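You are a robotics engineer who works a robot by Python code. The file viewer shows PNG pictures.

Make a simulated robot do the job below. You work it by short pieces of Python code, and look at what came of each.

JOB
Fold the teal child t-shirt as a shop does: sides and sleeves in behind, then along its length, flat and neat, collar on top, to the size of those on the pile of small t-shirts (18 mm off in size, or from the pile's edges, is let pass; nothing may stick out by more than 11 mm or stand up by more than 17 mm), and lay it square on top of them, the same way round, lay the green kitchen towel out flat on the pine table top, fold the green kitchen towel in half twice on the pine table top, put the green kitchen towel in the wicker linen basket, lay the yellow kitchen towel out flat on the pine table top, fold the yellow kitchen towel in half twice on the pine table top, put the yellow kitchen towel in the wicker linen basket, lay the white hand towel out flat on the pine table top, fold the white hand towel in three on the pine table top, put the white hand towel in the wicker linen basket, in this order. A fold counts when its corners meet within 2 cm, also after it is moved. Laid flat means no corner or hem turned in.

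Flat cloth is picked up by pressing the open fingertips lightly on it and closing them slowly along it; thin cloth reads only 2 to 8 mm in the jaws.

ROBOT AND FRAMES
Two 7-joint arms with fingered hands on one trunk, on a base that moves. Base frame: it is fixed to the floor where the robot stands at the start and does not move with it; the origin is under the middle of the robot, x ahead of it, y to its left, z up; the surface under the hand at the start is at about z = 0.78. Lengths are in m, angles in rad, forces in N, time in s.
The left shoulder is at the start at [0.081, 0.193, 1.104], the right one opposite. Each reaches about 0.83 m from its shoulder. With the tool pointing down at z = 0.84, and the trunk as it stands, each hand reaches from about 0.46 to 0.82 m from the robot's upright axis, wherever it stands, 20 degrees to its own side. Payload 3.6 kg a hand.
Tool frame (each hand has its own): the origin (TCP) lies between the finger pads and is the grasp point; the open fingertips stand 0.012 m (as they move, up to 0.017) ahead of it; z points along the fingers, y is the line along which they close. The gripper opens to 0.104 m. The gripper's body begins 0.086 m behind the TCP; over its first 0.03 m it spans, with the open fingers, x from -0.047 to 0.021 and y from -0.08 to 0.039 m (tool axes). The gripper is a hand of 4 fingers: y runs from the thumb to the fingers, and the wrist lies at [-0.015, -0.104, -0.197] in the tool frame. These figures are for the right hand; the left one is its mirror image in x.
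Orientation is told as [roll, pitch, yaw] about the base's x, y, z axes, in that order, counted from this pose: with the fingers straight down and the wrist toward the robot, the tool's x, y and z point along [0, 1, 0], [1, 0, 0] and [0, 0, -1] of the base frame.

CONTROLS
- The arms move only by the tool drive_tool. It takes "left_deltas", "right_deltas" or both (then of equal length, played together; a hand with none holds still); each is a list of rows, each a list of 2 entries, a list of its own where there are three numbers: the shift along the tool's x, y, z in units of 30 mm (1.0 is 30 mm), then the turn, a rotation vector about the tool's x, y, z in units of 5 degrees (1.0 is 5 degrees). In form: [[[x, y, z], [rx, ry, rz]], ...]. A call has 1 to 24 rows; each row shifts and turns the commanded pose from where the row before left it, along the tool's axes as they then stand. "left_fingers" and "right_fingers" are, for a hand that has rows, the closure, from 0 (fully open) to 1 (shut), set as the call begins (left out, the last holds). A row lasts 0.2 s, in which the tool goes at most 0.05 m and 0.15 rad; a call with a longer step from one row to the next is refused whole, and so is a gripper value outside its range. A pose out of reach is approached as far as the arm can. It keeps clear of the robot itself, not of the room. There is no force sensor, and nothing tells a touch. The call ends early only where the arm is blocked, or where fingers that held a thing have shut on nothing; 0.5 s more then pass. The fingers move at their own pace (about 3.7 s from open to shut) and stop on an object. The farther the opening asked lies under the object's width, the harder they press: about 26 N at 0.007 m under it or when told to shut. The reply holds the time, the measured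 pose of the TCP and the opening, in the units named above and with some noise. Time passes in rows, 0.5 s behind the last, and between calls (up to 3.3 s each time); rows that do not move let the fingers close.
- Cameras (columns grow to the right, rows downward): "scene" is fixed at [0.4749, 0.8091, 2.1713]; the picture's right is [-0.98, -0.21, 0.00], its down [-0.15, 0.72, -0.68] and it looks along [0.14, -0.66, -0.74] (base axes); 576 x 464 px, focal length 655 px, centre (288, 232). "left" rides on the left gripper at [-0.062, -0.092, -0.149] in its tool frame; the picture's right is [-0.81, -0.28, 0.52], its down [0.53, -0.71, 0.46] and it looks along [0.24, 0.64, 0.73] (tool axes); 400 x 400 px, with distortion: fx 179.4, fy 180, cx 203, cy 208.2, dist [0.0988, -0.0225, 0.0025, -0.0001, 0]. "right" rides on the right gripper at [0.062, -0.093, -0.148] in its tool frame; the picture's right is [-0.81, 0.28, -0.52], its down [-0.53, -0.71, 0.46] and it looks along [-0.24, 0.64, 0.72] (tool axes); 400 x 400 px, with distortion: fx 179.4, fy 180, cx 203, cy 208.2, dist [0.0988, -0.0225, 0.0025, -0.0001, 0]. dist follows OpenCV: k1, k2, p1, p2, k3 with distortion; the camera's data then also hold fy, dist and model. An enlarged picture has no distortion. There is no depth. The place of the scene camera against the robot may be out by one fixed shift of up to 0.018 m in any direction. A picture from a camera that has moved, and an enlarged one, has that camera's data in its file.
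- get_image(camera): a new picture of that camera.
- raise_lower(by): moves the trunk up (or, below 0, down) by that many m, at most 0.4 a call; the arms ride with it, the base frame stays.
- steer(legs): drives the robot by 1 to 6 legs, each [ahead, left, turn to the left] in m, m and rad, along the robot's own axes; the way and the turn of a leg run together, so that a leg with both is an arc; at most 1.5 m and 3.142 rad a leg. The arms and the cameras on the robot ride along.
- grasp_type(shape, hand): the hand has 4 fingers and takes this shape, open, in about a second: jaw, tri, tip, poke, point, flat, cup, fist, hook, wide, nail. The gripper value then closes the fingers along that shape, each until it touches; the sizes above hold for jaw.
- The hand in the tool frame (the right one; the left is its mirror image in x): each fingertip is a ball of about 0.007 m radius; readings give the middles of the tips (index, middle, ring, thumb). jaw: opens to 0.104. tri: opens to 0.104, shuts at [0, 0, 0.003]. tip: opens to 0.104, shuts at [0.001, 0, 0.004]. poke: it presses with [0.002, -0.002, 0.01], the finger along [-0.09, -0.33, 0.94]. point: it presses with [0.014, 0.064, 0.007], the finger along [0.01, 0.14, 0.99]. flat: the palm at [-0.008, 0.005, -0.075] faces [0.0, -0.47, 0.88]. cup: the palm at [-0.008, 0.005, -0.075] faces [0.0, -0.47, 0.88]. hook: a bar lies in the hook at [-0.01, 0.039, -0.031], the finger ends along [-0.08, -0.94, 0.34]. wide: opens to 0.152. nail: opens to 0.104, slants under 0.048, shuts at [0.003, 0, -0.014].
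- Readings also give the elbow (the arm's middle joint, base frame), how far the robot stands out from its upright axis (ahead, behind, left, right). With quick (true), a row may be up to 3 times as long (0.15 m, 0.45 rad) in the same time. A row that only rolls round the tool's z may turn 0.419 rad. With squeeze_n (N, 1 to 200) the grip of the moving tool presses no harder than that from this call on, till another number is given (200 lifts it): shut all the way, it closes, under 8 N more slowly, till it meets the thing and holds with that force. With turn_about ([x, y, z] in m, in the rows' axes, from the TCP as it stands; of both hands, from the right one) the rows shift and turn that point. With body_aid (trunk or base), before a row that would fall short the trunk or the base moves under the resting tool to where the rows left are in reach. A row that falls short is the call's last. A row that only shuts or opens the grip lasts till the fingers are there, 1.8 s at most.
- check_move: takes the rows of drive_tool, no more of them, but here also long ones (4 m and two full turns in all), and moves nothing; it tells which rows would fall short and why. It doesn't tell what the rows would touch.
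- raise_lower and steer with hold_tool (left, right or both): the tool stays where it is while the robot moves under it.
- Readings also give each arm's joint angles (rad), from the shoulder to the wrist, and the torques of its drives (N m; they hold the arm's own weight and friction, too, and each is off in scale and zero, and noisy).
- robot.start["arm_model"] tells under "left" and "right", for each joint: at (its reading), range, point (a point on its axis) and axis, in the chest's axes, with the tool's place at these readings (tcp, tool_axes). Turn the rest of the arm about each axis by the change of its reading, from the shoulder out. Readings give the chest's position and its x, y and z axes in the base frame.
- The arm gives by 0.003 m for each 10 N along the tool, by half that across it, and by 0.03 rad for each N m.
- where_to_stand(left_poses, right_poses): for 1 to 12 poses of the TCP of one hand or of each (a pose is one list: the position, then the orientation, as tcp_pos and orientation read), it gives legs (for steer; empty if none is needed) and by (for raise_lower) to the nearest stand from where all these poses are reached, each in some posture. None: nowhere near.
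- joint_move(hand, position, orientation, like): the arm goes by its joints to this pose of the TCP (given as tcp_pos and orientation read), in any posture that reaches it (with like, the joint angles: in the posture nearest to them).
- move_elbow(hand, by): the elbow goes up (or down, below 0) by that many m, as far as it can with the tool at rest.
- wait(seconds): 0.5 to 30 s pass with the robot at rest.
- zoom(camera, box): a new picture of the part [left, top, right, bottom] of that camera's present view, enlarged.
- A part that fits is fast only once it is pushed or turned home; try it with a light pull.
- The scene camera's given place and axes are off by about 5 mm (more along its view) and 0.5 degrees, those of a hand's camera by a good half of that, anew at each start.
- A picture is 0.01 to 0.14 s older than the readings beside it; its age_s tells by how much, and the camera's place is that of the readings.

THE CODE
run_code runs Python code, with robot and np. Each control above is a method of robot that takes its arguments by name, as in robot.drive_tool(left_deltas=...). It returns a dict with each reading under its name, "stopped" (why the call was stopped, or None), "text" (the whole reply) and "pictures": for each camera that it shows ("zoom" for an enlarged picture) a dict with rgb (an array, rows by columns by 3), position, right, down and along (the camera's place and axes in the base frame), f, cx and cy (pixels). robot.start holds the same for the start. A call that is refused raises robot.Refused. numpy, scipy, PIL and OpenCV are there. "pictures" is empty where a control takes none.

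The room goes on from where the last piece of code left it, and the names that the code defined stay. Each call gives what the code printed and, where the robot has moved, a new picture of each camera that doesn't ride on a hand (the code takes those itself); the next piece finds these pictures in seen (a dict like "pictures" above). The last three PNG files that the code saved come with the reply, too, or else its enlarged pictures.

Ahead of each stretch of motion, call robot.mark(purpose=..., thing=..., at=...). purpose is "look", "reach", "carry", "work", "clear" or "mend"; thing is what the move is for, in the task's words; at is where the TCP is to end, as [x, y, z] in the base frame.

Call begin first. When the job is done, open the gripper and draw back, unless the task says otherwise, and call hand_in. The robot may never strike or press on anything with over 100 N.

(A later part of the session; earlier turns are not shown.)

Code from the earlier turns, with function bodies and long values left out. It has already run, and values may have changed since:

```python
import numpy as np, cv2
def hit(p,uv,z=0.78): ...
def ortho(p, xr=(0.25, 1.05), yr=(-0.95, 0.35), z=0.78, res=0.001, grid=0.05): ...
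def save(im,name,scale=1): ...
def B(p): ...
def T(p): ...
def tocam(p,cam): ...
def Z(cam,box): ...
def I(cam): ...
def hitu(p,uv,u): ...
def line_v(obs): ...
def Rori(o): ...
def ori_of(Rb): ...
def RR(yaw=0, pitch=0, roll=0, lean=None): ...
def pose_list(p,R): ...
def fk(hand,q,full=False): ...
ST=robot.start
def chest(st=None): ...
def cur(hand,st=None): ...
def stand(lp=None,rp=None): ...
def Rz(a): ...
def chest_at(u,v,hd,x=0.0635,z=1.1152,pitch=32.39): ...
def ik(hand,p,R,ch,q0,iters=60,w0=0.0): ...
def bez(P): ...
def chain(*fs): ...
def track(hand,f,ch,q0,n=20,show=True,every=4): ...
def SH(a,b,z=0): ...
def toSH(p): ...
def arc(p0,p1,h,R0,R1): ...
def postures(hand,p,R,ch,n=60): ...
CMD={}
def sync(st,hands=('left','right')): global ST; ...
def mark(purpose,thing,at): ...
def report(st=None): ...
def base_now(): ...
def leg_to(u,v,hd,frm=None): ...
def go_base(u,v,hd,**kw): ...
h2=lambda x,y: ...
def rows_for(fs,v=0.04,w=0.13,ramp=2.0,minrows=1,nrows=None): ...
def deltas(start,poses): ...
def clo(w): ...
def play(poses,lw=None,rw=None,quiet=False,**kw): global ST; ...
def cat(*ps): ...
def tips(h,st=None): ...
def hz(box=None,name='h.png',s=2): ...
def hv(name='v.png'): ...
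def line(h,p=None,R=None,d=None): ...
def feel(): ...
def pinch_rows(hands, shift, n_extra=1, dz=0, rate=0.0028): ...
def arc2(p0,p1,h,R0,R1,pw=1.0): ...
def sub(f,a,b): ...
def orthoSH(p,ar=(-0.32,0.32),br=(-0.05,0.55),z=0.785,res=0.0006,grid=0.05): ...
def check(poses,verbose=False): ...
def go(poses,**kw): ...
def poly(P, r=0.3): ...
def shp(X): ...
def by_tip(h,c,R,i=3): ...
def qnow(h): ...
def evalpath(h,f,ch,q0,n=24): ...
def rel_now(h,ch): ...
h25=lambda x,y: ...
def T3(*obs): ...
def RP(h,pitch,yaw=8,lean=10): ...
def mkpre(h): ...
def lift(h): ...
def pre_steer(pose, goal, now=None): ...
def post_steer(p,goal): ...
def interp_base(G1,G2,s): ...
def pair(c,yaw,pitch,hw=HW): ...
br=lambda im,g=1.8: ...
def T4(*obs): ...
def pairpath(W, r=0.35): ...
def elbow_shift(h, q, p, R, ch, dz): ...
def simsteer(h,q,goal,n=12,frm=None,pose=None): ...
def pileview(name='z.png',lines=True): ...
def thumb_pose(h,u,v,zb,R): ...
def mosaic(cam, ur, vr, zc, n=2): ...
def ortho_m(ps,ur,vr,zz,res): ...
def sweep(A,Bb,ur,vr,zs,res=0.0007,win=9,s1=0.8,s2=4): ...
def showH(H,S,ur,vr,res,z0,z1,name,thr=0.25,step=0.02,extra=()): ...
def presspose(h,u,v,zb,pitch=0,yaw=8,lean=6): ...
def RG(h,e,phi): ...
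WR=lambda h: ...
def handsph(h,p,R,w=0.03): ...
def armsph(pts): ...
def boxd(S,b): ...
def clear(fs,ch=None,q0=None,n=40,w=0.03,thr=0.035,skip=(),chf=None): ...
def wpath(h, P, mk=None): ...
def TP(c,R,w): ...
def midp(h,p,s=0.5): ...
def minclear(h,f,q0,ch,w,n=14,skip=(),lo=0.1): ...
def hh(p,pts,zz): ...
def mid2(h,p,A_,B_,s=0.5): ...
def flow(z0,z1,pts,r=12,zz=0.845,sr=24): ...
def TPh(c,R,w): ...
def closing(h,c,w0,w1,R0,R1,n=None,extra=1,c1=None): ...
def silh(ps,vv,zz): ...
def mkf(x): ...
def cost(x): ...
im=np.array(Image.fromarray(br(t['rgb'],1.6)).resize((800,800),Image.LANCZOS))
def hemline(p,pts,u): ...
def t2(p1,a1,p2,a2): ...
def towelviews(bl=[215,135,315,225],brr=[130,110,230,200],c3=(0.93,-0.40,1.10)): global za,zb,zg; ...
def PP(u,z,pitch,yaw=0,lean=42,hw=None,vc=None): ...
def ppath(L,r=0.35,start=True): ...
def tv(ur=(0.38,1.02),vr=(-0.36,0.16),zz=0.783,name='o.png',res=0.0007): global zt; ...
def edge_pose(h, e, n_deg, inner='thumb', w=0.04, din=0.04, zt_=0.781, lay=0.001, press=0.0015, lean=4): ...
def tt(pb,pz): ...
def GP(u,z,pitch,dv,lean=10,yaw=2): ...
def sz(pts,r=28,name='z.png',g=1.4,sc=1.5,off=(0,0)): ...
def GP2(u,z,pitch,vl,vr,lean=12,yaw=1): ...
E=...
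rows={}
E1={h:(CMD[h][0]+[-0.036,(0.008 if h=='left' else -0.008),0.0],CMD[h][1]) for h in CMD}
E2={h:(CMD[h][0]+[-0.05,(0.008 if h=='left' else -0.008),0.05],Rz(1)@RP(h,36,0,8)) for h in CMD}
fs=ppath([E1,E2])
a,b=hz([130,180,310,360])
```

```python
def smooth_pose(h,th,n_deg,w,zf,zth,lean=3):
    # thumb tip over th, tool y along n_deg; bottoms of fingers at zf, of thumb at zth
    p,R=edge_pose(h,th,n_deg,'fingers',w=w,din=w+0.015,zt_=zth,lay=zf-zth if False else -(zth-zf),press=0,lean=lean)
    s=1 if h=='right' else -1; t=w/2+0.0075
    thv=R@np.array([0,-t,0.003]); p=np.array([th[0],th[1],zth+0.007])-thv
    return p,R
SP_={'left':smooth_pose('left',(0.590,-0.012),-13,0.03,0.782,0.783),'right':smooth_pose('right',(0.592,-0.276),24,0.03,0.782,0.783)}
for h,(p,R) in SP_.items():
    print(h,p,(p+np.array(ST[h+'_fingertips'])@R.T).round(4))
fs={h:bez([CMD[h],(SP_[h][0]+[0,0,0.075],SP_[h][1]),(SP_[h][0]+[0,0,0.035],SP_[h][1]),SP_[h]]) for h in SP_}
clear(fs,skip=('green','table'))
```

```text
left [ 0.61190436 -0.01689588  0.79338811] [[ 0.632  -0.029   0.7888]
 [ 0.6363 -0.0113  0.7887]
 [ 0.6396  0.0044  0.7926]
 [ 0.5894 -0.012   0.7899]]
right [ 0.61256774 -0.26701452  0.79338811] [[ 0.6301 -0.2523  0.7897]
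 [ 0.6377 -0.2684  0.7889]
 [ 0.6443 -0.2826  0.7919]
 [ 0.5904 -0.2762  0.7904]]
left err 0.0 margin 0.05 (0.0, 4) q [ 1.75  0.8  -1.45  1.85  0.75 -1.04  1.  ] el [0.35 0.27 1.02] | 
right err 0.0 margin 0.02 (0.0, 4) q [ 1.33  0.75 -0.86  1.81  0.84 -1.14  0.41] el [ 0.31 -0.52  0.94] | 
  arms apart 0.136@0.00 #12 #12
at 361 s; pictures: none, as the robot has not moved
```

```python
mark('work','green kitchen towel',[0.60,-0.14,0.793])
go(rows_for(fs,v=0.022))
feel()
rows=pinch_rows(['left','right'],{'left':-0.022,'right':-0.022},n_extra=0)
go(rows,lw=0.074,rw=0.074)
feel()
a,b=hz([130,200,310,380]); save(br(np.hstack([a['rgb'],b['rgb']]),1.6),'h.png',2)
zs=sz([[0.565,-0.01,0.79],[0.565,-0.28,0.79]],r=20)
```

```text
l [ 0.6134 -0.017   0.7946] d [ 1.5 -0.1  1.2] ang 0.2 w 0.0296 q [ 1.76  0.8  -1.47  1.85  0.76 -1.03  1.  ] el [0.35 0.27 1.02]
r [ 0.6132 -0.2669  0.7935] d [0.6 0.1 0.1] ang 0.1 w 0.0312 q [ 1.34  0.76 -0.87  1.8   0.84 -1.13  0.42] el [ 0.31 -0.52  0.95]
base [ 0.043 -0.129] -0.3 chest [ 0.107 -0.129  1.117] t 363.2
l tips [[-7.0, 22.2, 5.3], [11.2, 22.4, 4.5], [27.0, 22.2, -0.2], [-0.1, -23.1, 3.1]] tq [14.07, 2.28, 6.42, 2.09, -0.21, 0.35, 0.13] tipz [0.7831 0.783  0.7868 0.7841]
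r tips [[6.1, 21.9, 4.4], [-11.7, 22.3, 4.3], [-27.2, 22.6, 0.5], [0.5, -24.0, 2.6]] tq [10.51, 3.75, 4.82, 4.59, -0.11, 0.46, 0.13] tipz [0.7828 0.782  0.785  0.7835]
l [ 0.5925 -0.0118  0.7937] d [2.  0.1 0.3] ang 0.1 w 0.0745 q [ 1.74  0.85 -1.46  1.94  0.73 -1.05  1.04] el [0.34 0.28 1.02]
r [ 0.594  -0.2756  0.7936] d [1.6 0.4 0.2] ang 0.2 w 0.0733 q [ 1.3   0.81 -0.86  1.88  0.84 -1.13  0.45] el [ 0.29 -0.53  0.95]
base [ 0.043 -0.129] -0.3 chest [ 0.107 -0.129  1.117] t 365.3
l tips [[-6.4, 43.8, 4.0], [11.6, 44.1, 4.9], [26.6, 44.6, -0.2], [0.2, -46.8, 3.0]] tq [13.02, 1.81, 6.11, 1.79, -0.13, 0.34, 0.04] tipz [0.7838 0.782  0.7863 0.7829]
r tips [[5.6, 44.4, 4.2], [-10.7, 43.9, 4.1], [-27.0, 44.3, -0.1], [0.4, -44.5, 3.1]] tq [10.19, 3.82, 4.43, 3.81, -0.04, 0.33, 0.04] tipz [0.7835 0.7828 0.7861 0.7827]
at 365 s; pictures: scene, h.png, z.png
```

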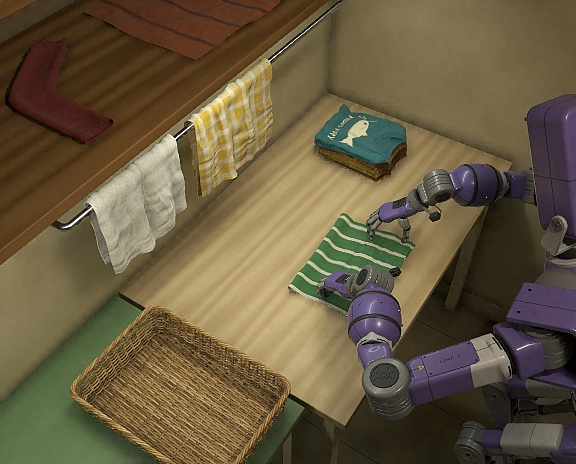

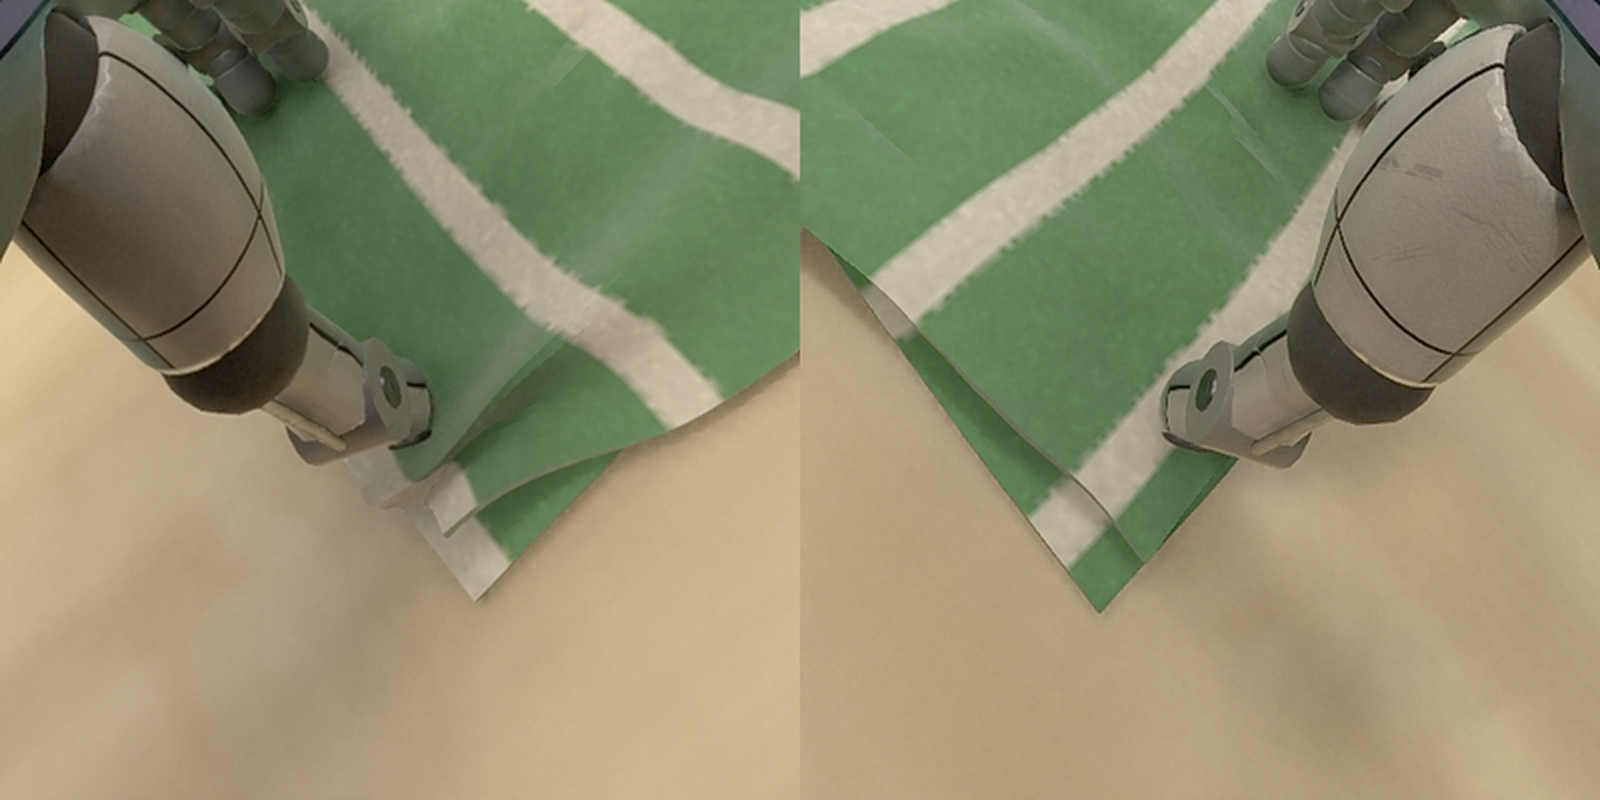

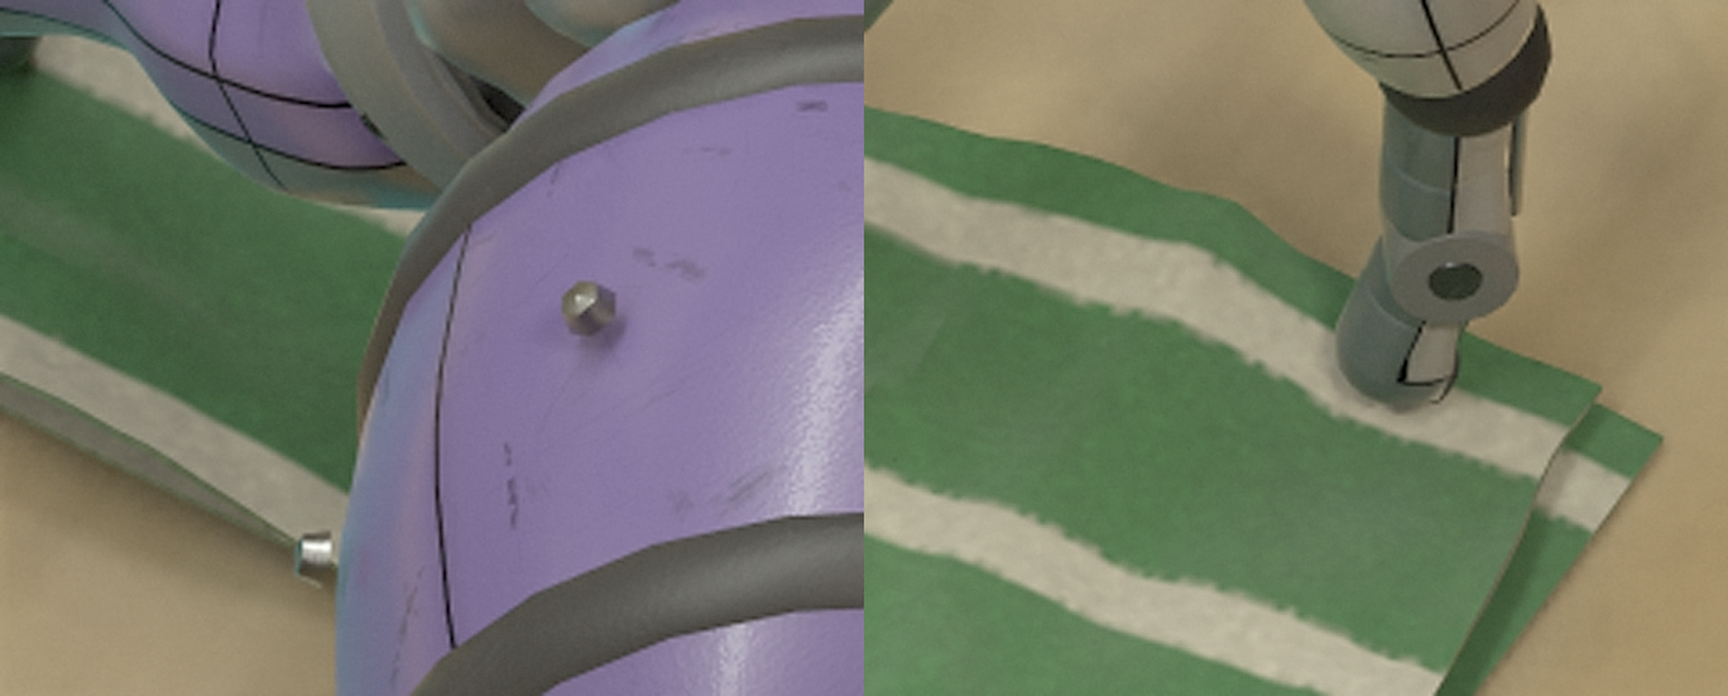

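```python
tv((0.46,0.84),(-0.38,0.06),0.785,name='t.png',res=0.0005)
def F2path(h,u,v0,v1,yaw,p0,p1,lean=4):
    vm=(v0+v1)/2; hh=abs(v1-v0)/2
    Ra=Rz(yaw)@RP(h,p0,0,lean); Rb=Rz(yaw)@RP(h,p1,0,lean); Rm=Rz(yaw)@RP(h,(p0+p1)/2,0,lean)
    return poly([(np.array([u,v0,0.792]),Ra),(np.array([u,vm,0.792+hh]),Rm),(np.array([u,v1,0.803]),Rb)],0.25)
for ub,vb,hd in [(0.043,-0.129,0),(0.10,-0.15,0),(0.16,-0.15,0)]:
  ch=chest_at(ub,vb,hd)
  for yl,yr in [(-90,90),(-75,75)]:
    print('base',ub,vb,hd,'yaws',yl,yr)
    fs={'left':F2path('left',0.55,-0.03,-0.29,yl,0,-10),'right':F2path('right',0.72,-0.02,-0.29,yr,0,25)}
    q0={}
    for h in fs:
        q,_,_,_,_=evalpath(h,bez([CMD[h],fs[h](0)]),ch,qnow(h)); q0[h]=q
    clear(fs,ch=ch,q0=q0,skip=('green','table'))
```

```text
base 0.043 -0.129 0 yaws -90 90
left err 0.0 margin 0.37 (1.0, 2) q [ 1.96 -0.03 -1.61  1.08  1.72 -1.07 -0.5 ] el [0.43 0.02 1.05] | 
right err 0.066 margin 0.08 (0.0, 4) q [ 1.74  0.34 -0.69  0.38  1.82 -1.64 -1.67] el [ 0.42 -0.38  1.04] | pile 0.019@1.00#13
  arms apart 0.064@1.00 #10 #14
base 0.043 -0.129 0 yaws -75 75
left err 0.0 margin 0.42 (1.0, 2) q [ 1.97  0.02 -1.63  1.22  1.56 -0.99 -0.11] el [0.43 0.04 1.05] | 
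right err 0.041 margin -0.21 (0.92, 4) q [ 1.82  0.26 -0.69  0.09  1.85 -1.47 -1.72] el [ 0.4  -0.41  1.  ] | pile 0.019@1.00#13
  arms apart 0.055@0.03 #7 #12
base 0.1 -0.15 0 yaws -90 90
left err 0.0 margin 0.52 (1.0, 2) q [ 1.99  0.12 -1.67  1.46  1.62 -0.99 -0.25] el [0.49 0.05 1.06] | 
right err 0.019 margin -0.11 (1.0, 4) q [ 1.77  0.26 -0.65  0.19  1.76 -1.65 -1.78] el [ 0.47 -0.41  1.02] | pile 0.019@1.00#13
  arms apart 0.065@1.00 #10 #15
base 0.1 -0.15 0 yaws -75 75
left err 0.0 margin 0.53 (0.22, 4) q [ 1.99  0.15 -1.68  1.56  1.43 -0.97  0.14] el [0.49 0.06 1.06] | 
right err 0.0 margin 0.26 (0.0, 2) q [ 1.45  0.51 -0.59  0.94  1.81 -1.32 -1.31] el [ 0.41 -0.48  0.94] | pile 0.019@1.00#13
  arms apart 0.055@0.03 #7 #12
base 0.16 -0.15 0 yaws -90 90
left err 0.0 margin 0.39 (0.22, 4) q [ 2.01  0.16 -1.72  1.71  1.49 -0.95  0.  ] el [0.55 0.06 1.06] | 
right err 0.0 margin 0.38 (0.0, 2) q [ 1.42  0.57 -0.66  1.04  1.92 -1.49 -1.41] el [ 0.46 -0.5   0.94] | pile 0.019@1.00#13
  arms apart 0.076@0.00 #7 #12
base 0.16 -0.15 0 yaws -75 75
left err 0.0 margin 0.29 (0.22, 4) q [ 1.98  0.18 -1.7   1.79  1.28 -0.99  0.39] el [0.55 0.07 1.05] | 
right err 0.0 margin 0.47 (0.0, 2) q [ 1.25  0.68 -0.58  1.34  1.86 -1.21 -1.16] el [ 0.42 -0.53  0.92] | pile 0.019@1.00#13
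  arms apart 0.055@0.03 #7 #12
at 365 s; pictures: t.png
```

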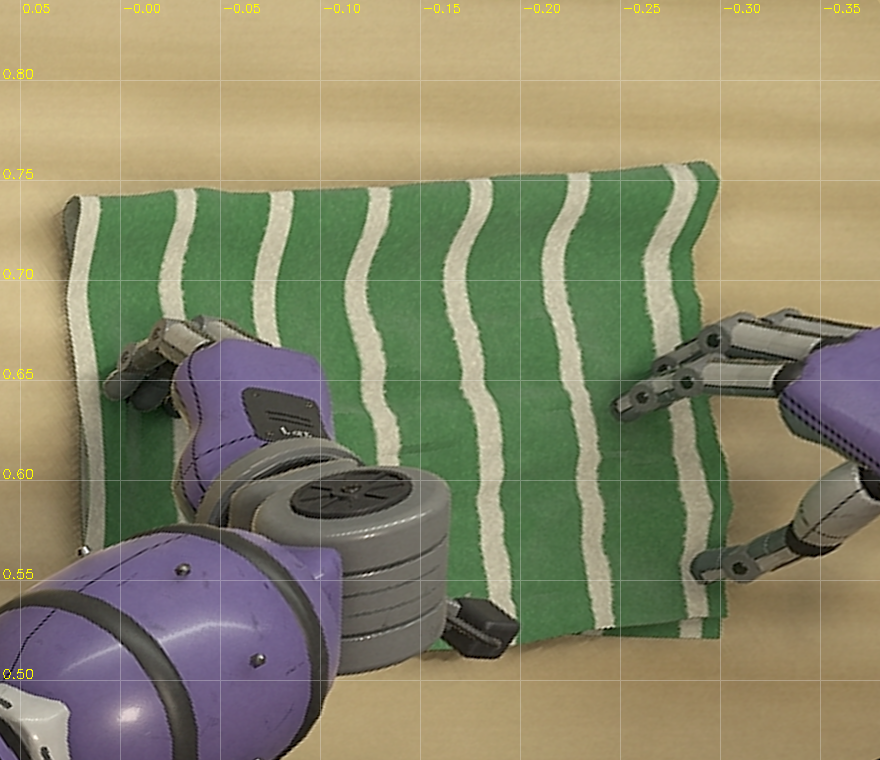

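```python
fs={h:line(h,d=[-0.072,0.0,-0.0005]) for h in CMD}
clear(fs,skip=('green','table'))
ch=chest()
f2={'left':F2path('left',0.468,-0.01,-0.29,-85,0,-10),'right':F2path('right',0.64,-0.0,-0.29,80,0,15)}
q0={h:evalpath(h,bez([CMD[h],f2[h](0)]),ch,qnow(h))[0] for h in f2}
clear(f2,ch=ch,q0=q0,skip=('green','table'))
mark('work','green kitchen towel',[0.52,-0.14,0.793])
go(rows_for(fs,v=0.018))
a,b=hz([130,200,310,380]); save(br(np.hstack([a['rgb'],b['rgb']]),1.6),'h.png',2)
tv((0.38,0.76),(-0.38,0.06),0.785,name='t.png',res=0.0005)
```

```text
left err 0.0 margin 0.29 (1.0, 4) q [ 1.67  0.96 -1.48  2.22  0.6  -1.16  1.2 ] el [0.31 0.3  1.02] | 
right err 0.0 margin 0.34 (1.0, 4) q [ 1.16  0.96 -0.84  2.17  0.76 -1.15  0.61] el [ 0.25 -0.56  0.95] | 
  arms apart 0.166@0.47 #12 #12
left err 0.0 margin 0.49 (1.0, 2) q [ 1.98  0.09 -1.68  1.54  1.49 -0.97 -0.01] el [0.43 0.06 1.06] | 
right err 0.0 margin 0.32 (0.0, 2) q [ 1.49  0.57 -0.69  1.03  1.75 -1.4  -1.24] el [ 0.35 -0.47  0.96] | 
  arms apart 0.063@0.00 #7 #12
l [ 0.5204 -0.012   0.7943] d [ 2.  -0.1  1.4] ang 0.1 w 0.0784 q [ 1.68  0.96 -1.48  2.22  0.6  -1.15  1.2 ] el [0.31 0.3  1.02]
r [ 0.5213 -0.2758  0.7931] d [0.8 0.2 0.2] ang 0.2 w 0.0722 q [ 1.15  0.95 -0.83  2.17  0.75 -1.15  0.61] el [ 0.25 -0.56  0.95]
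base [ 0.043 -0.129] -0.3 chest [ 0.107 -0.129  1.117] t 367.2
at 367 s; pictures: scene, h.png, t.png
```

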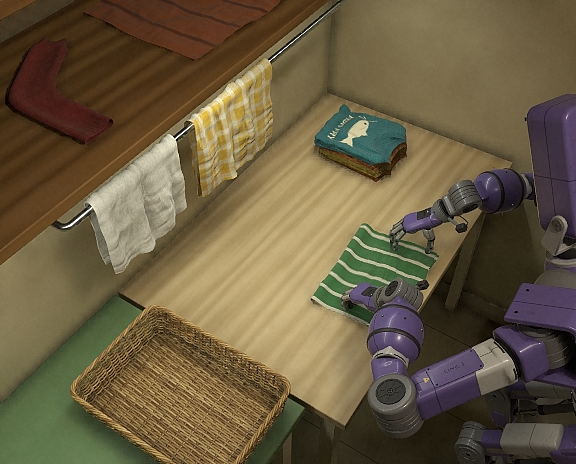

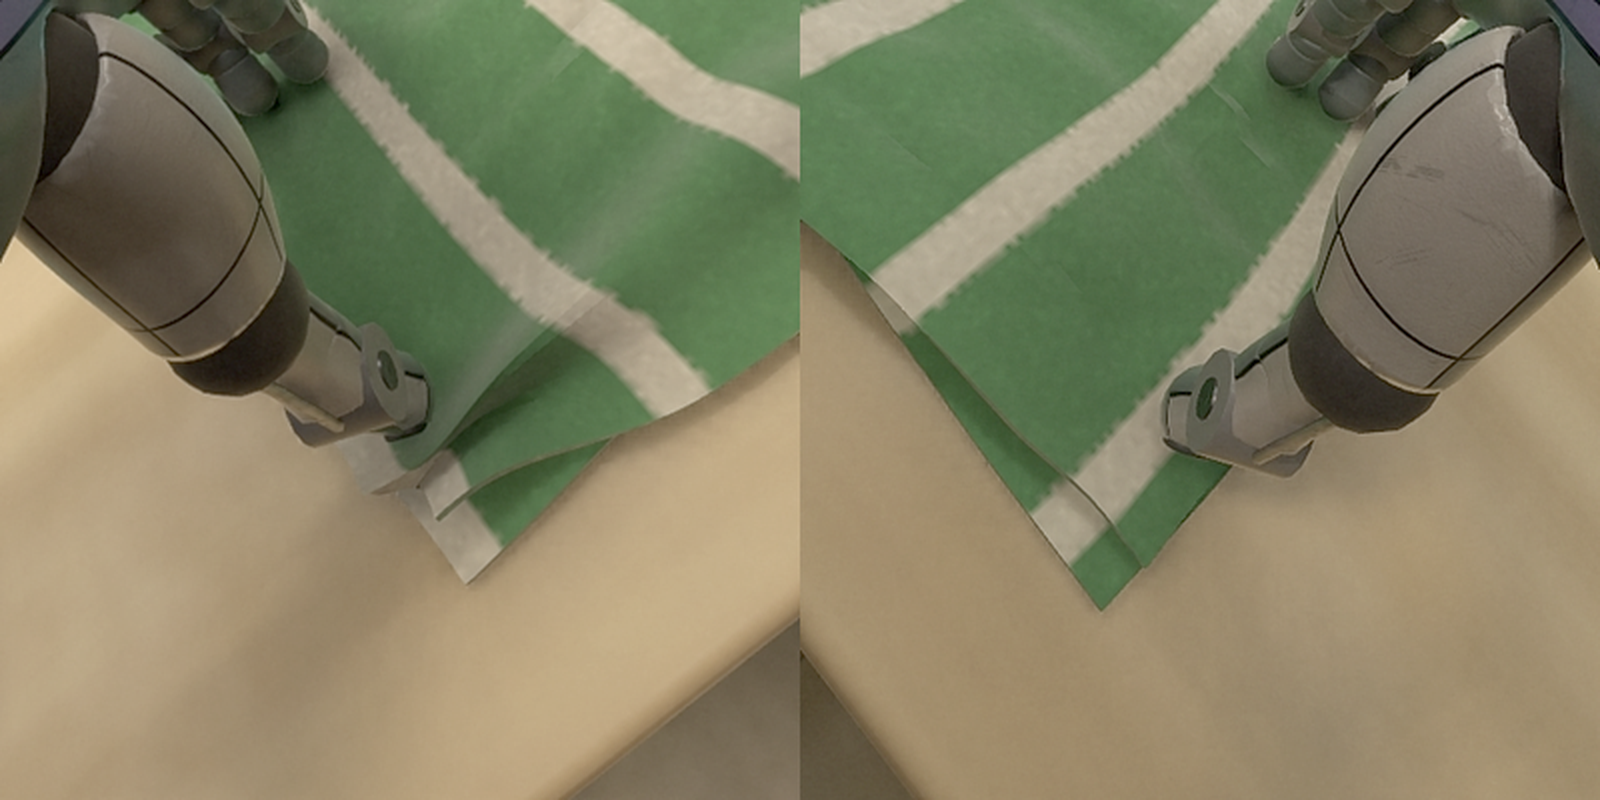

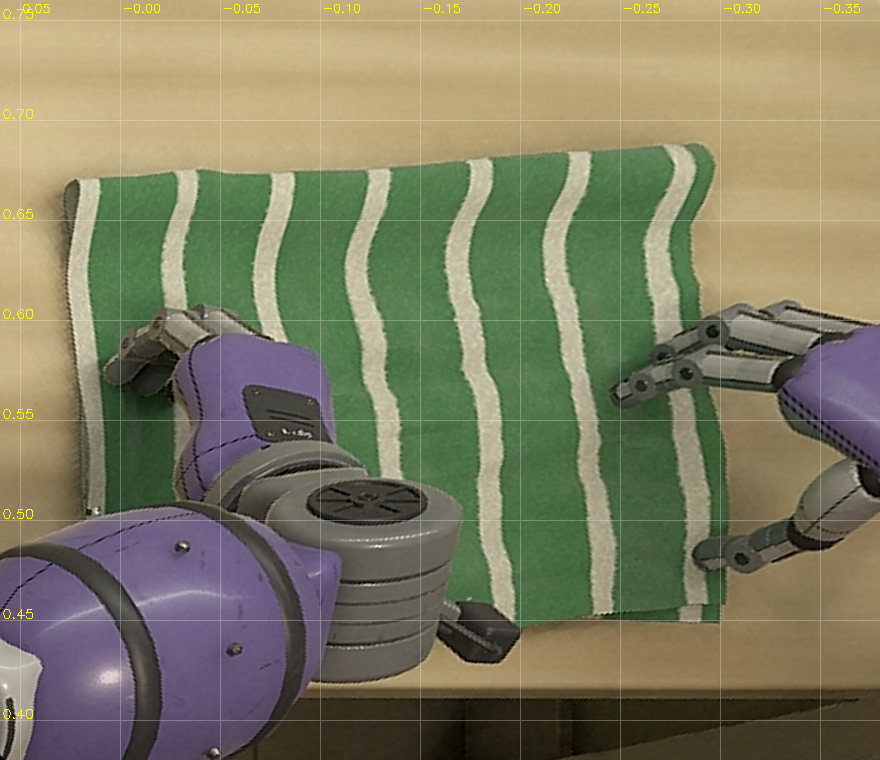

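```python
print(hit(a,np.array([[468,583],[437,518]])/2,0.783).round(4),hit(a,np.array([[437,518]])/2,0.795).round(4), hit(b,np.array([[1102-800,610],[1145-800,566]])/2,0.783).round(4))
GL=edge_pose('left',(0.470,0.008),-86,'fingers',w=0.045,din=0.044,zt_=0.781,lay=0.0,press=0.002,lean=3)
GR=edge_pose('right',(0.637,0.022),84,'thumb',w=0.045,din=0.044,zt_=0.781,lay=0.0,press=0.002,lean=3)
print(GL[0],GR[0])
up=np.array([0,0,1.])
fs={'left':bez([CMD['left'],(CMD['left'][0]+up*0.06,CMD['left'][1]),(GL[0]+up*0.08,GL[1]),(GL[0]+up*0.028,GL[1])]),
    'right':bez([CMD['right'],(CMD['right'][0]+up*0.09+[0.02,0,0],CMD['right'][1]),(GR[0]+up*0.10+[0,-0.08,0],GR[1]),(GR[0]+up*0.09,GR[1]),(GR[0]+up*0.034,GR[1])])}
clear(fs,skip=('green','table'),w=0.05)
mark('reach','green kitchen towel',(GL[0]+GR[0])/2)
go(rows_for(fs),lw=0.045,rw=0.045)
a,b=hz([120,170,300,350]); save(br(np.hstack([a['rgb'],b['rgb']]),1.6),'h.png',2)
zs=sz([GL[0],GR[0]],r=24)
```

```text
[[0.4481 0.0057 0.783 ]
 [0.4594 0.0047 0.783 ]] [[0.456  0.0012 0.795 ]] [[ 0.4484 -0.3014  0.783 ]
 [ 0.458  -0.3025  0.783 ]]
[ 0.47097659 -0.0059659   0.78991065] [0.6355366  0.00807669 0.78985156]
left err 0.0 margin 0.26 (0.22, 4) q [ 1.81  1.05 -1.49  1.98  1.82 -0.93 -0.73] el [0.3  0.32 1.05] | 
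right err 0.0 margin 0.33 (1.0, 2) q [ 1.75 -0.07 -1.    0.8   1.39 -1.22 -0.8 ] el [ 0.42 -0.28  1.  ] | 
  arms apart 0.065@1.00 #7 #12
l [ 0.4721 -0.0056  0.8179] d [ 1.1  0.4 -0. ] ang 0.1 w 0.0452 q [ 1.82  1.05 -1.49  1.97  1.83 -0.93 -0.74] el [0.3  0.32 1.05]
r [0.6362 0.0087 0.8236] d [ 0.7  0.6 -0.3] ang 0.1 w 0.0441 q [ 1.78 -0.05 -1.1   0.79  1.49 -1.18 -0.8 ] el [ 0.42 -0.28  1.01]
base [ 0.043 -0.129] -0.3 chest [ 0.107 -0.129  1.118] t 370.5
at 370 s; pictures: scene, h.png, z.png
```

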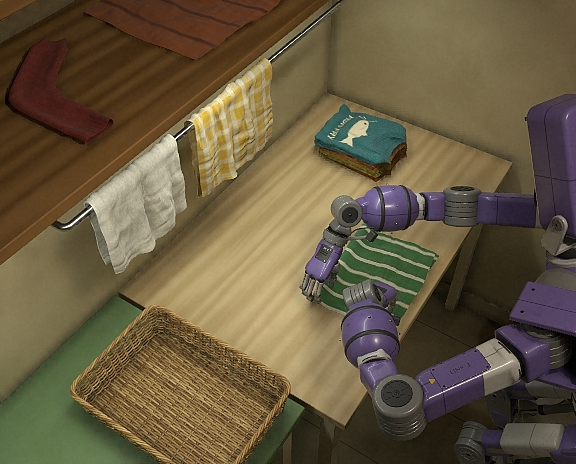

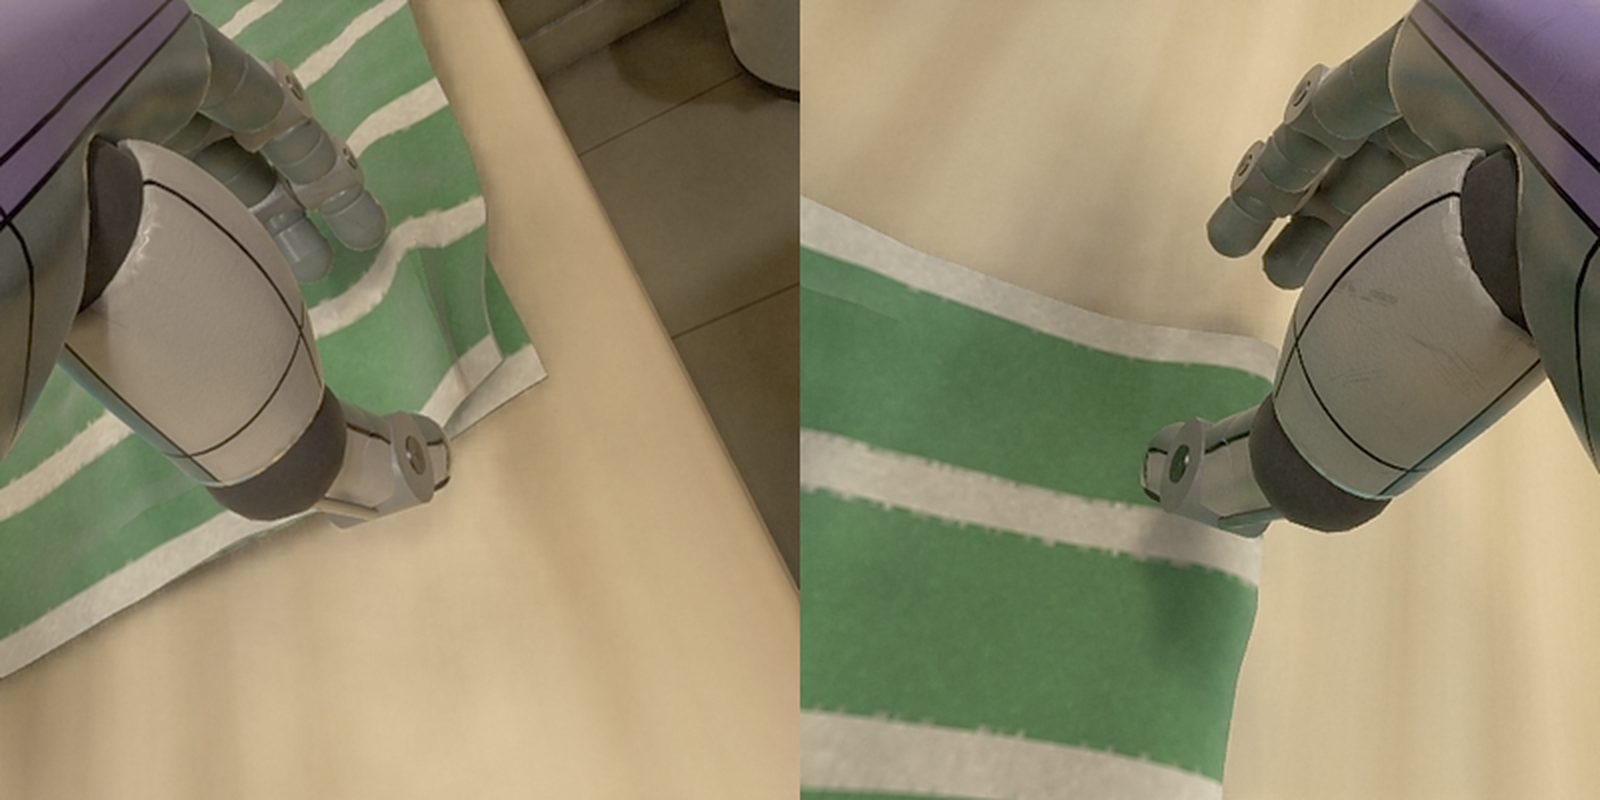

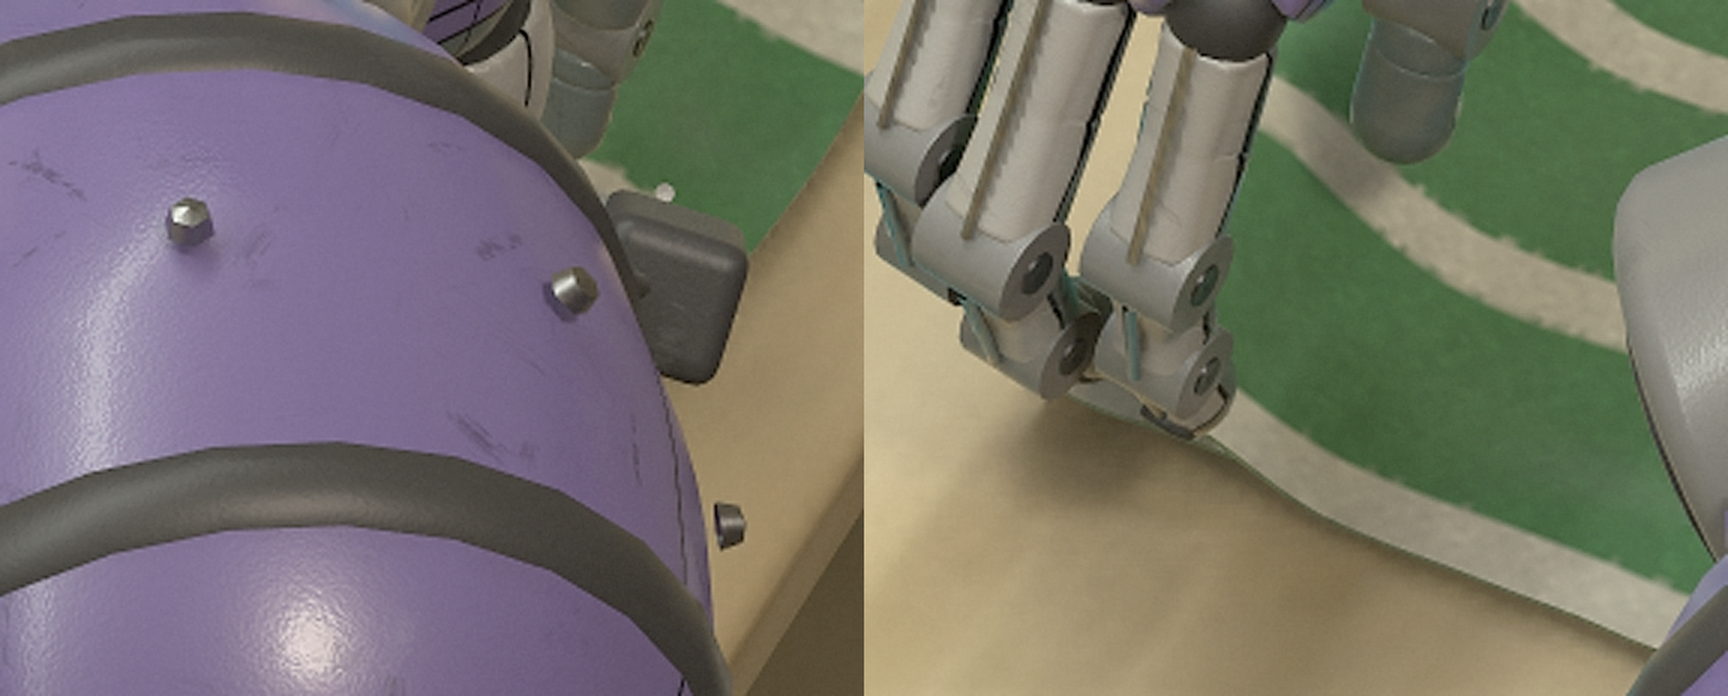

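```python
def tipmarks(im,ur,vr,res,pts,col=(255,0,0)):
    for p in pts: cv2.circle(im,(int((vr[1]-p[1])/res),int((ur[1]-p[0])/res)),int(0.007/res),col,1)
    return im
res=0.0003
urL=(0.42,0.54); vrL=(-0.07,0.05); urR=(0.58,0.70); vrR=(-0.06,0.06)
tl=GL[0]+np.array(ST['left_fingertips'])@GL[1].T; tr=GR[0]+np.array(ST['right_fingertips'])@GR[1].T
im=np.hstack([tipmarks(br(ortho(a,urL,vrL,0.784,res,0.02),1.4),urL,vrL,res,tl),tipmarks(br(ortho(b,urR,vrR,0.784,res,0.02),1.4),urR,vrR,res,tr),tipmarks(br(ortho(b,urR,vrR,0.797,res,0.02),1.4),urR,vrR,res,tr),tipmarks(br(ortho(zs[1],urR,vrR,0.784,res,0.02),1.4),urR,vrR,res,tr)])
save(im,'o.png',1.1); print(tl.round(4),tr.round(4))
```

```text
Traceback (most recent call last):
  File "code196", line 7, in <module>
    im=np.hstack([tipmarks(br(ortho(a,urL,vrL,0.784,res,0.02),1.4),urL,vrL,res,tl),tipmarks(br(ortho(b,urR,vrR,0.784,res,0.02),1.4),urR,vrR,res,tr),tipmarks(br(ortho(b,urR,vrR,0.797,res,0.02),1.4),urR,vrR,res,tr),tipmarks(br(ortho(zs[1],urR,vrR,0.784,res,0.02),1.4),urR,vrR,res,tr)])
ValueError: all the input array dimensions except for the concatenation axis must match exactly, but along dimension 0, the array at index 0 has size 401 and the array at index 1 has size 400
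at 370 s; pictures: none, as the robot has not moved
```

```python
def hcat(ims):
    H=max(i.shape[0] for i in ims); return np.hstack([np.pad(i,((0,H-i.shape[0]),(0,0),(0,0))) for i in ims])
im=hcat([tipmarks(br(ortho(a,urL,vrL,0.784,res,0.02),1.4),urL,vrL,res,tl),tipmarks(br(ortho(b,urR,vrR,0.784,res,0.02),1.4),urR,vrR,res,tr),tipmarks(br(ortho(b,urR,vrR,0.797,res,0.02),1.4),urR,vrR,res,tr),tipmarks(br(ortho(zs[1],urR,vrR,0.784,res,0.02),1.4),urR,vrR,res,tr)])
save(im,'o.png',1.1); print(tl.round(4),tr.round(4))
```

```text
[[ 0.4675 -0.0362  0.7865]
 [ 0.4835 -0.0356  0.7859]
 [ 0.5004 -0.0341  0.7896]
 [ 0.4692  0.0248  0.7858]] [[ 0.6328  0.0373  0.787 ]
 [ 0.6489  0.0368  0.7856]
 [ 0.6666  0.0353  0.7887]
 [ 0.6318 -0.0219  0.7864]]
at 370 s; pictures: o.png
```

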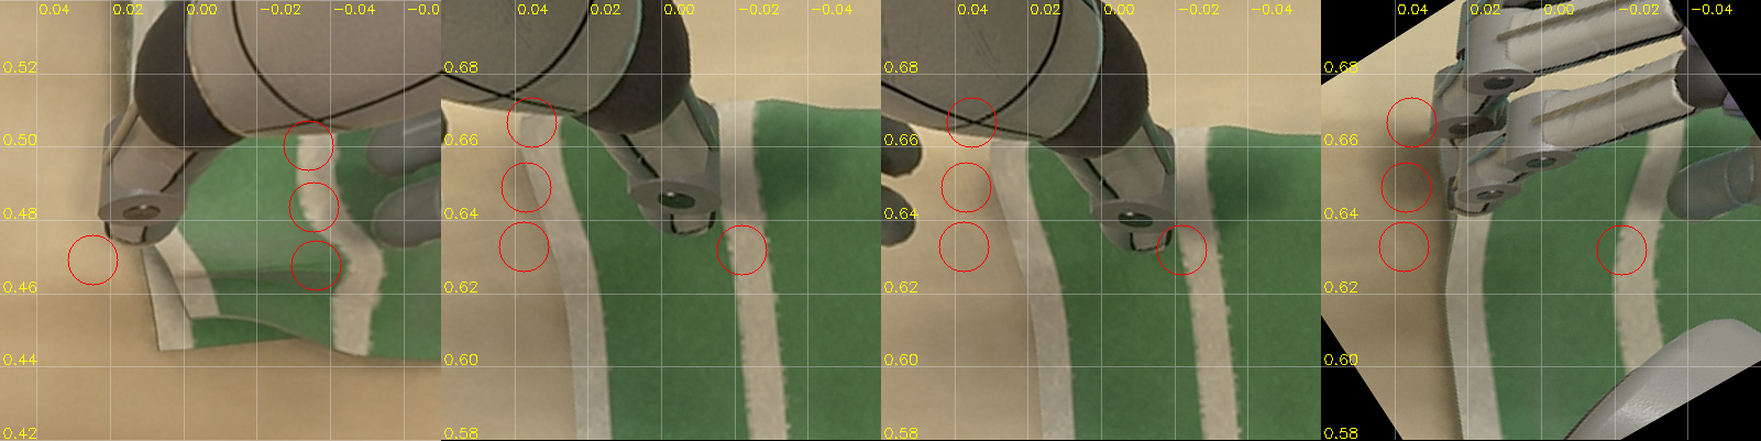

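```python
GR=(GR[0]+[0.005,0.0065,0],GR[1])
fs={'left':line('left',*GL),'right':bez([CMD['right'],(GR[0]+up*0.025,GR[1]),GR])}
go(rows_for(fs,v=0.014))
feel()
go(pinch_rows(['left','right'],{'left':0.0145,'right':-0.0145},n_extra=0),lw=0.016,rw=0.016)
a,b=hz([160,200,280,320]); save(br(np.hstack([a['rgb'],b['rgb']]),1.6),'h.png',2)
zs=sz([CMD['right'][0]],r=18)
```

```text
l [ 0.4728 -0.0057  0.7924] d [1.8 0.2 2.5] ang 0.2 w 0.0456 q [ 1.77  1.03 -1.52  1.94  1.8  -0.89 -0.77] el [0.3  0.32 1.04]
r [0.6411 0.0159 0.7935] d [0.6 1.3 3.6] ang 0.4 w 0.0445 q [ 1.82 -0.12 -1.27  0.61  1.67 -1.08 -0.92] el [ 0.42 -0.26  1.02]
base [ 0.043 -0.129] -0.3 chest [ 0.106 -0.129  1.118] t 371.9
l tips [[-5.3, 29.8, 4.6], [11.3, 28.6, 3.7], [27.4, 30.1, -0.2], [0.5, -30.9, 3.1]] tq [11.09, 2.29, 4.93, 1.01, 0.32, 0.23, 0.0] tipz [0.782  0.782  0.7852 0.7813]
r tips [[5.6, 28.7, 4.0], [-10.5, 29.8, 4.6], [-28.1, 30.3, 0.6], [-0.5, -31.1, 2.9]] tq [12.22, -1.83, 1.89, 2.93, 0.01, 0.12, 0.08] tipz [0.7835 0.7822 0.7854 0.7828]
l [ 0.4736 -0.0206  0.7917] d [ 1.7 -0.2  1.8] ang 0.2 w 0.0105 q [ 1.77  0.99 -1.52  1.94  1.77 -0.88 -0.73] el [0.31 0.31 1.04]
r [0.64   0.001  0.7913] d [0.9 0.9 1.4] ang 0.3 w 0.0125 q [ 1.84 -0.03 -1.4   0.71  1.79 -1.02 -0.9 ] el [ 0.42 -0.28  1.02]
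base [ 0.043 -0.129] -0.3 chest [ 0.106 -0.129  1.117] t 373.5
at 374 s; pictures: scene, h.png, z.png
```

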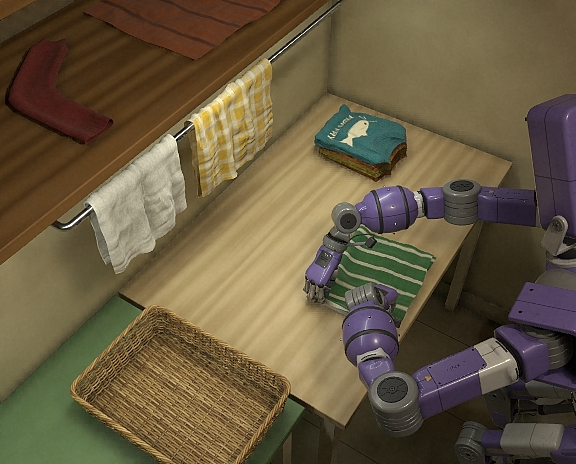

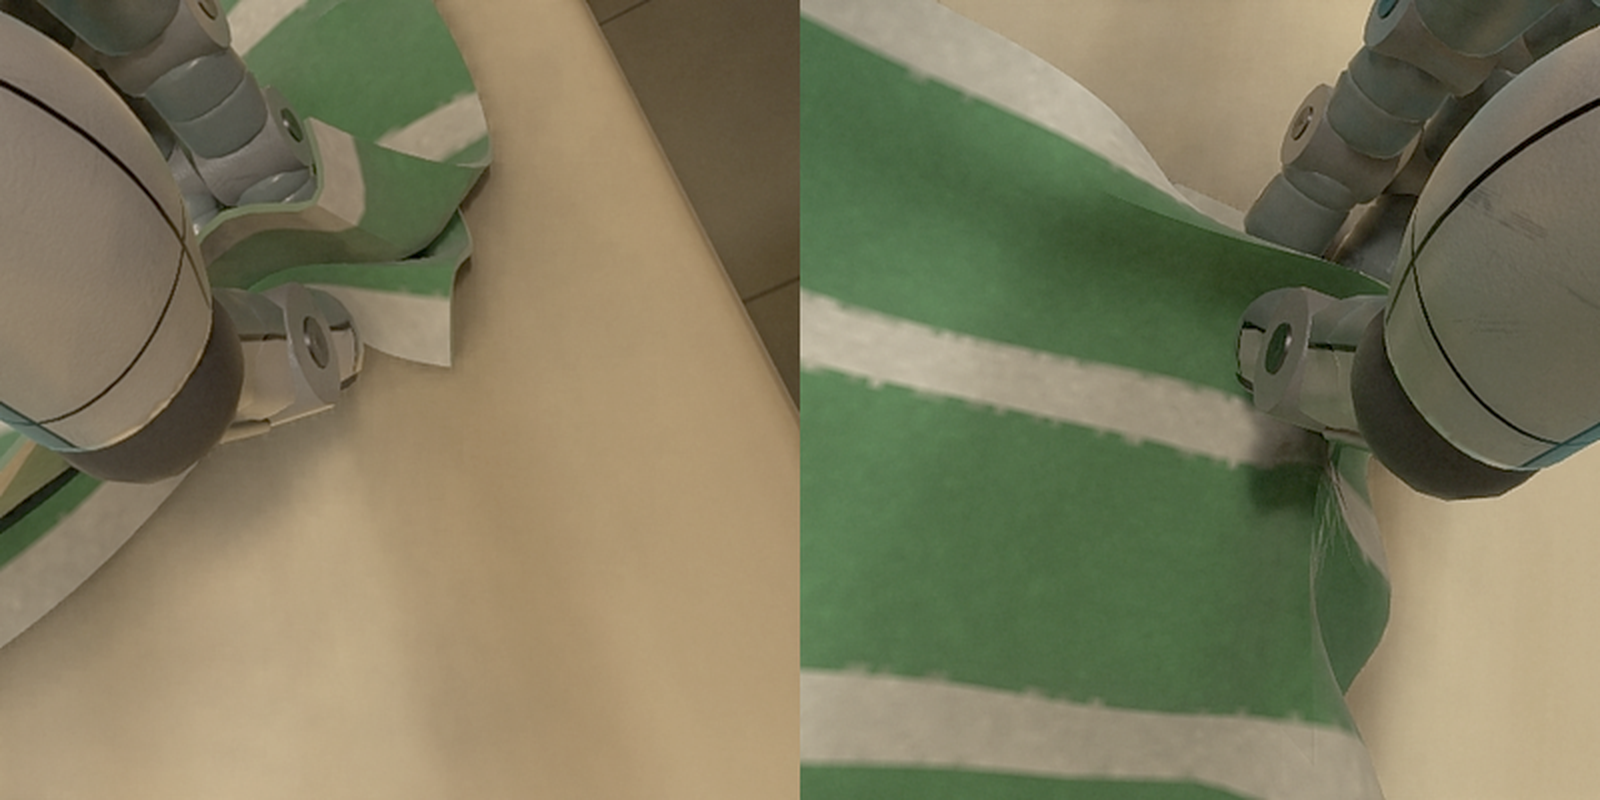

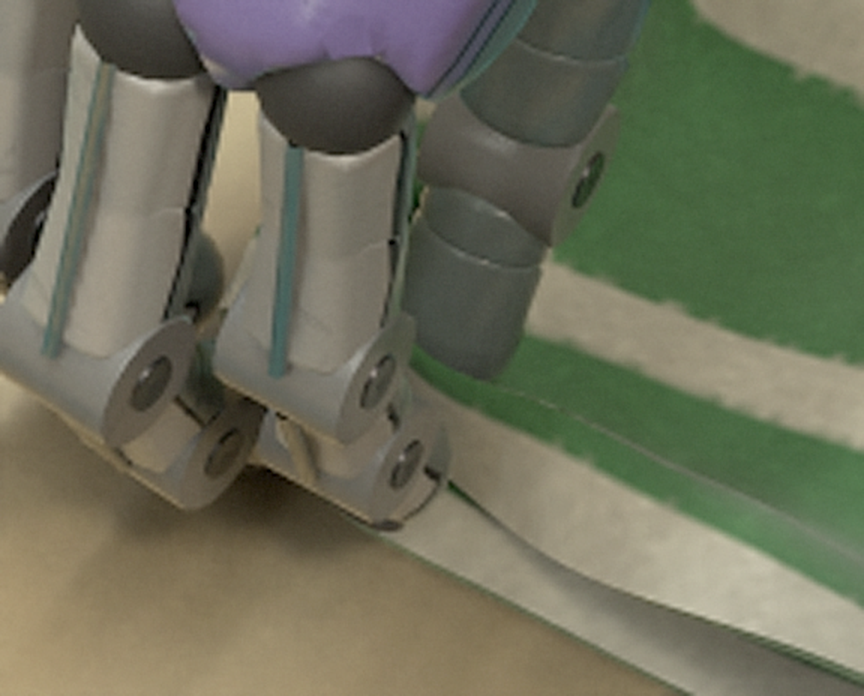

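```python
go(pinch_rows(['left','right'],{'left':0.005,'right':-0.005},n_extra=3),lw=0.0,rw=0.0,quiet=True)
feel()
fs={h:line(h,d=[0.0,-0.028,0.036]) for h in CMD}
mark('work','green kitchen towel',[0.555,-0.285,0.805])
go(rows_for(fs,v=0.016))
feel()
a,b=hz([140,190,290,340]); save(br(np.hstack([a['rgb'],b['rgb']]),1.6),'h.png',2)
zs=sz([CMD['right'][0]-[0,0,0.02]],r=26)
```

```text
l tips [[-4.9, 6.4, 4.5], [10.1, 5.7, 3.2], [27.9, 2.3, 1.1], [0.5, -8.4, 1.3]] tq [10.31, 2.09, 3.88, 1.79, 0.34, -0.07, 0.07] tipz [0.7813 0.7818 0.7829 0.7837]
r tips [[4.9, 8.3, 4.2], [-10.8, 9.4, 3.3], [-26.8, 4.1, -0.5], [-2.2, -3.1, -0.1]] tq [13.27, -1.55, 2.9, 2.04, 0.09, -0.06, 0.04] tipz [0.781  0.7812 0.7841 0.7846]
l [ 0.4742 -0.0529  0.8258] d [ 1.9  0.5 -0.1] ang 0.2 w 0.0 q [ 1.84  0.93 -1.49  1.98  1.73 -0.92 -0.57] el [0.33 0.3  1.05]
r [ 0.6389 -0.0321  0.8257] d [ 0.4  0.7 -0.2] ang 0.1 w 0.0027 q [ 1.88  0.11 -1.38  0.92  1.78 -1.07 -0.8 ] el [ 0.43 -0.33  1.03]
base [ 0.043 -0.129] -0.3 chest [ 0.107 -0.129  1.117] t 377.2
l tips [[-7.4, 5.6, 4.1], [11.2, 5.6, 2.8], [27.4, 0.4, 0.4], [-0.6, -6.1, 2.0]] tq [12.39, 1.09, 6.32, 1.66, 0.83, 0.34, 0.08] tipz [0.8153 0.8156 0.817  0.8166]
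r tips [[4.9, 8.3, 4.2], [-10.8, 9.4, 3.3], [-26.6, 2.9, -0.6], [-2.2, -3.1, -0.1]] tq [15.49, -0.33, 4.54, 2.66, 0.38, 0.54, 0.06] tipz [0.815  0.8151 0.818  0.8186]
at 377 s; pictures: scene, h.png, z.png
```

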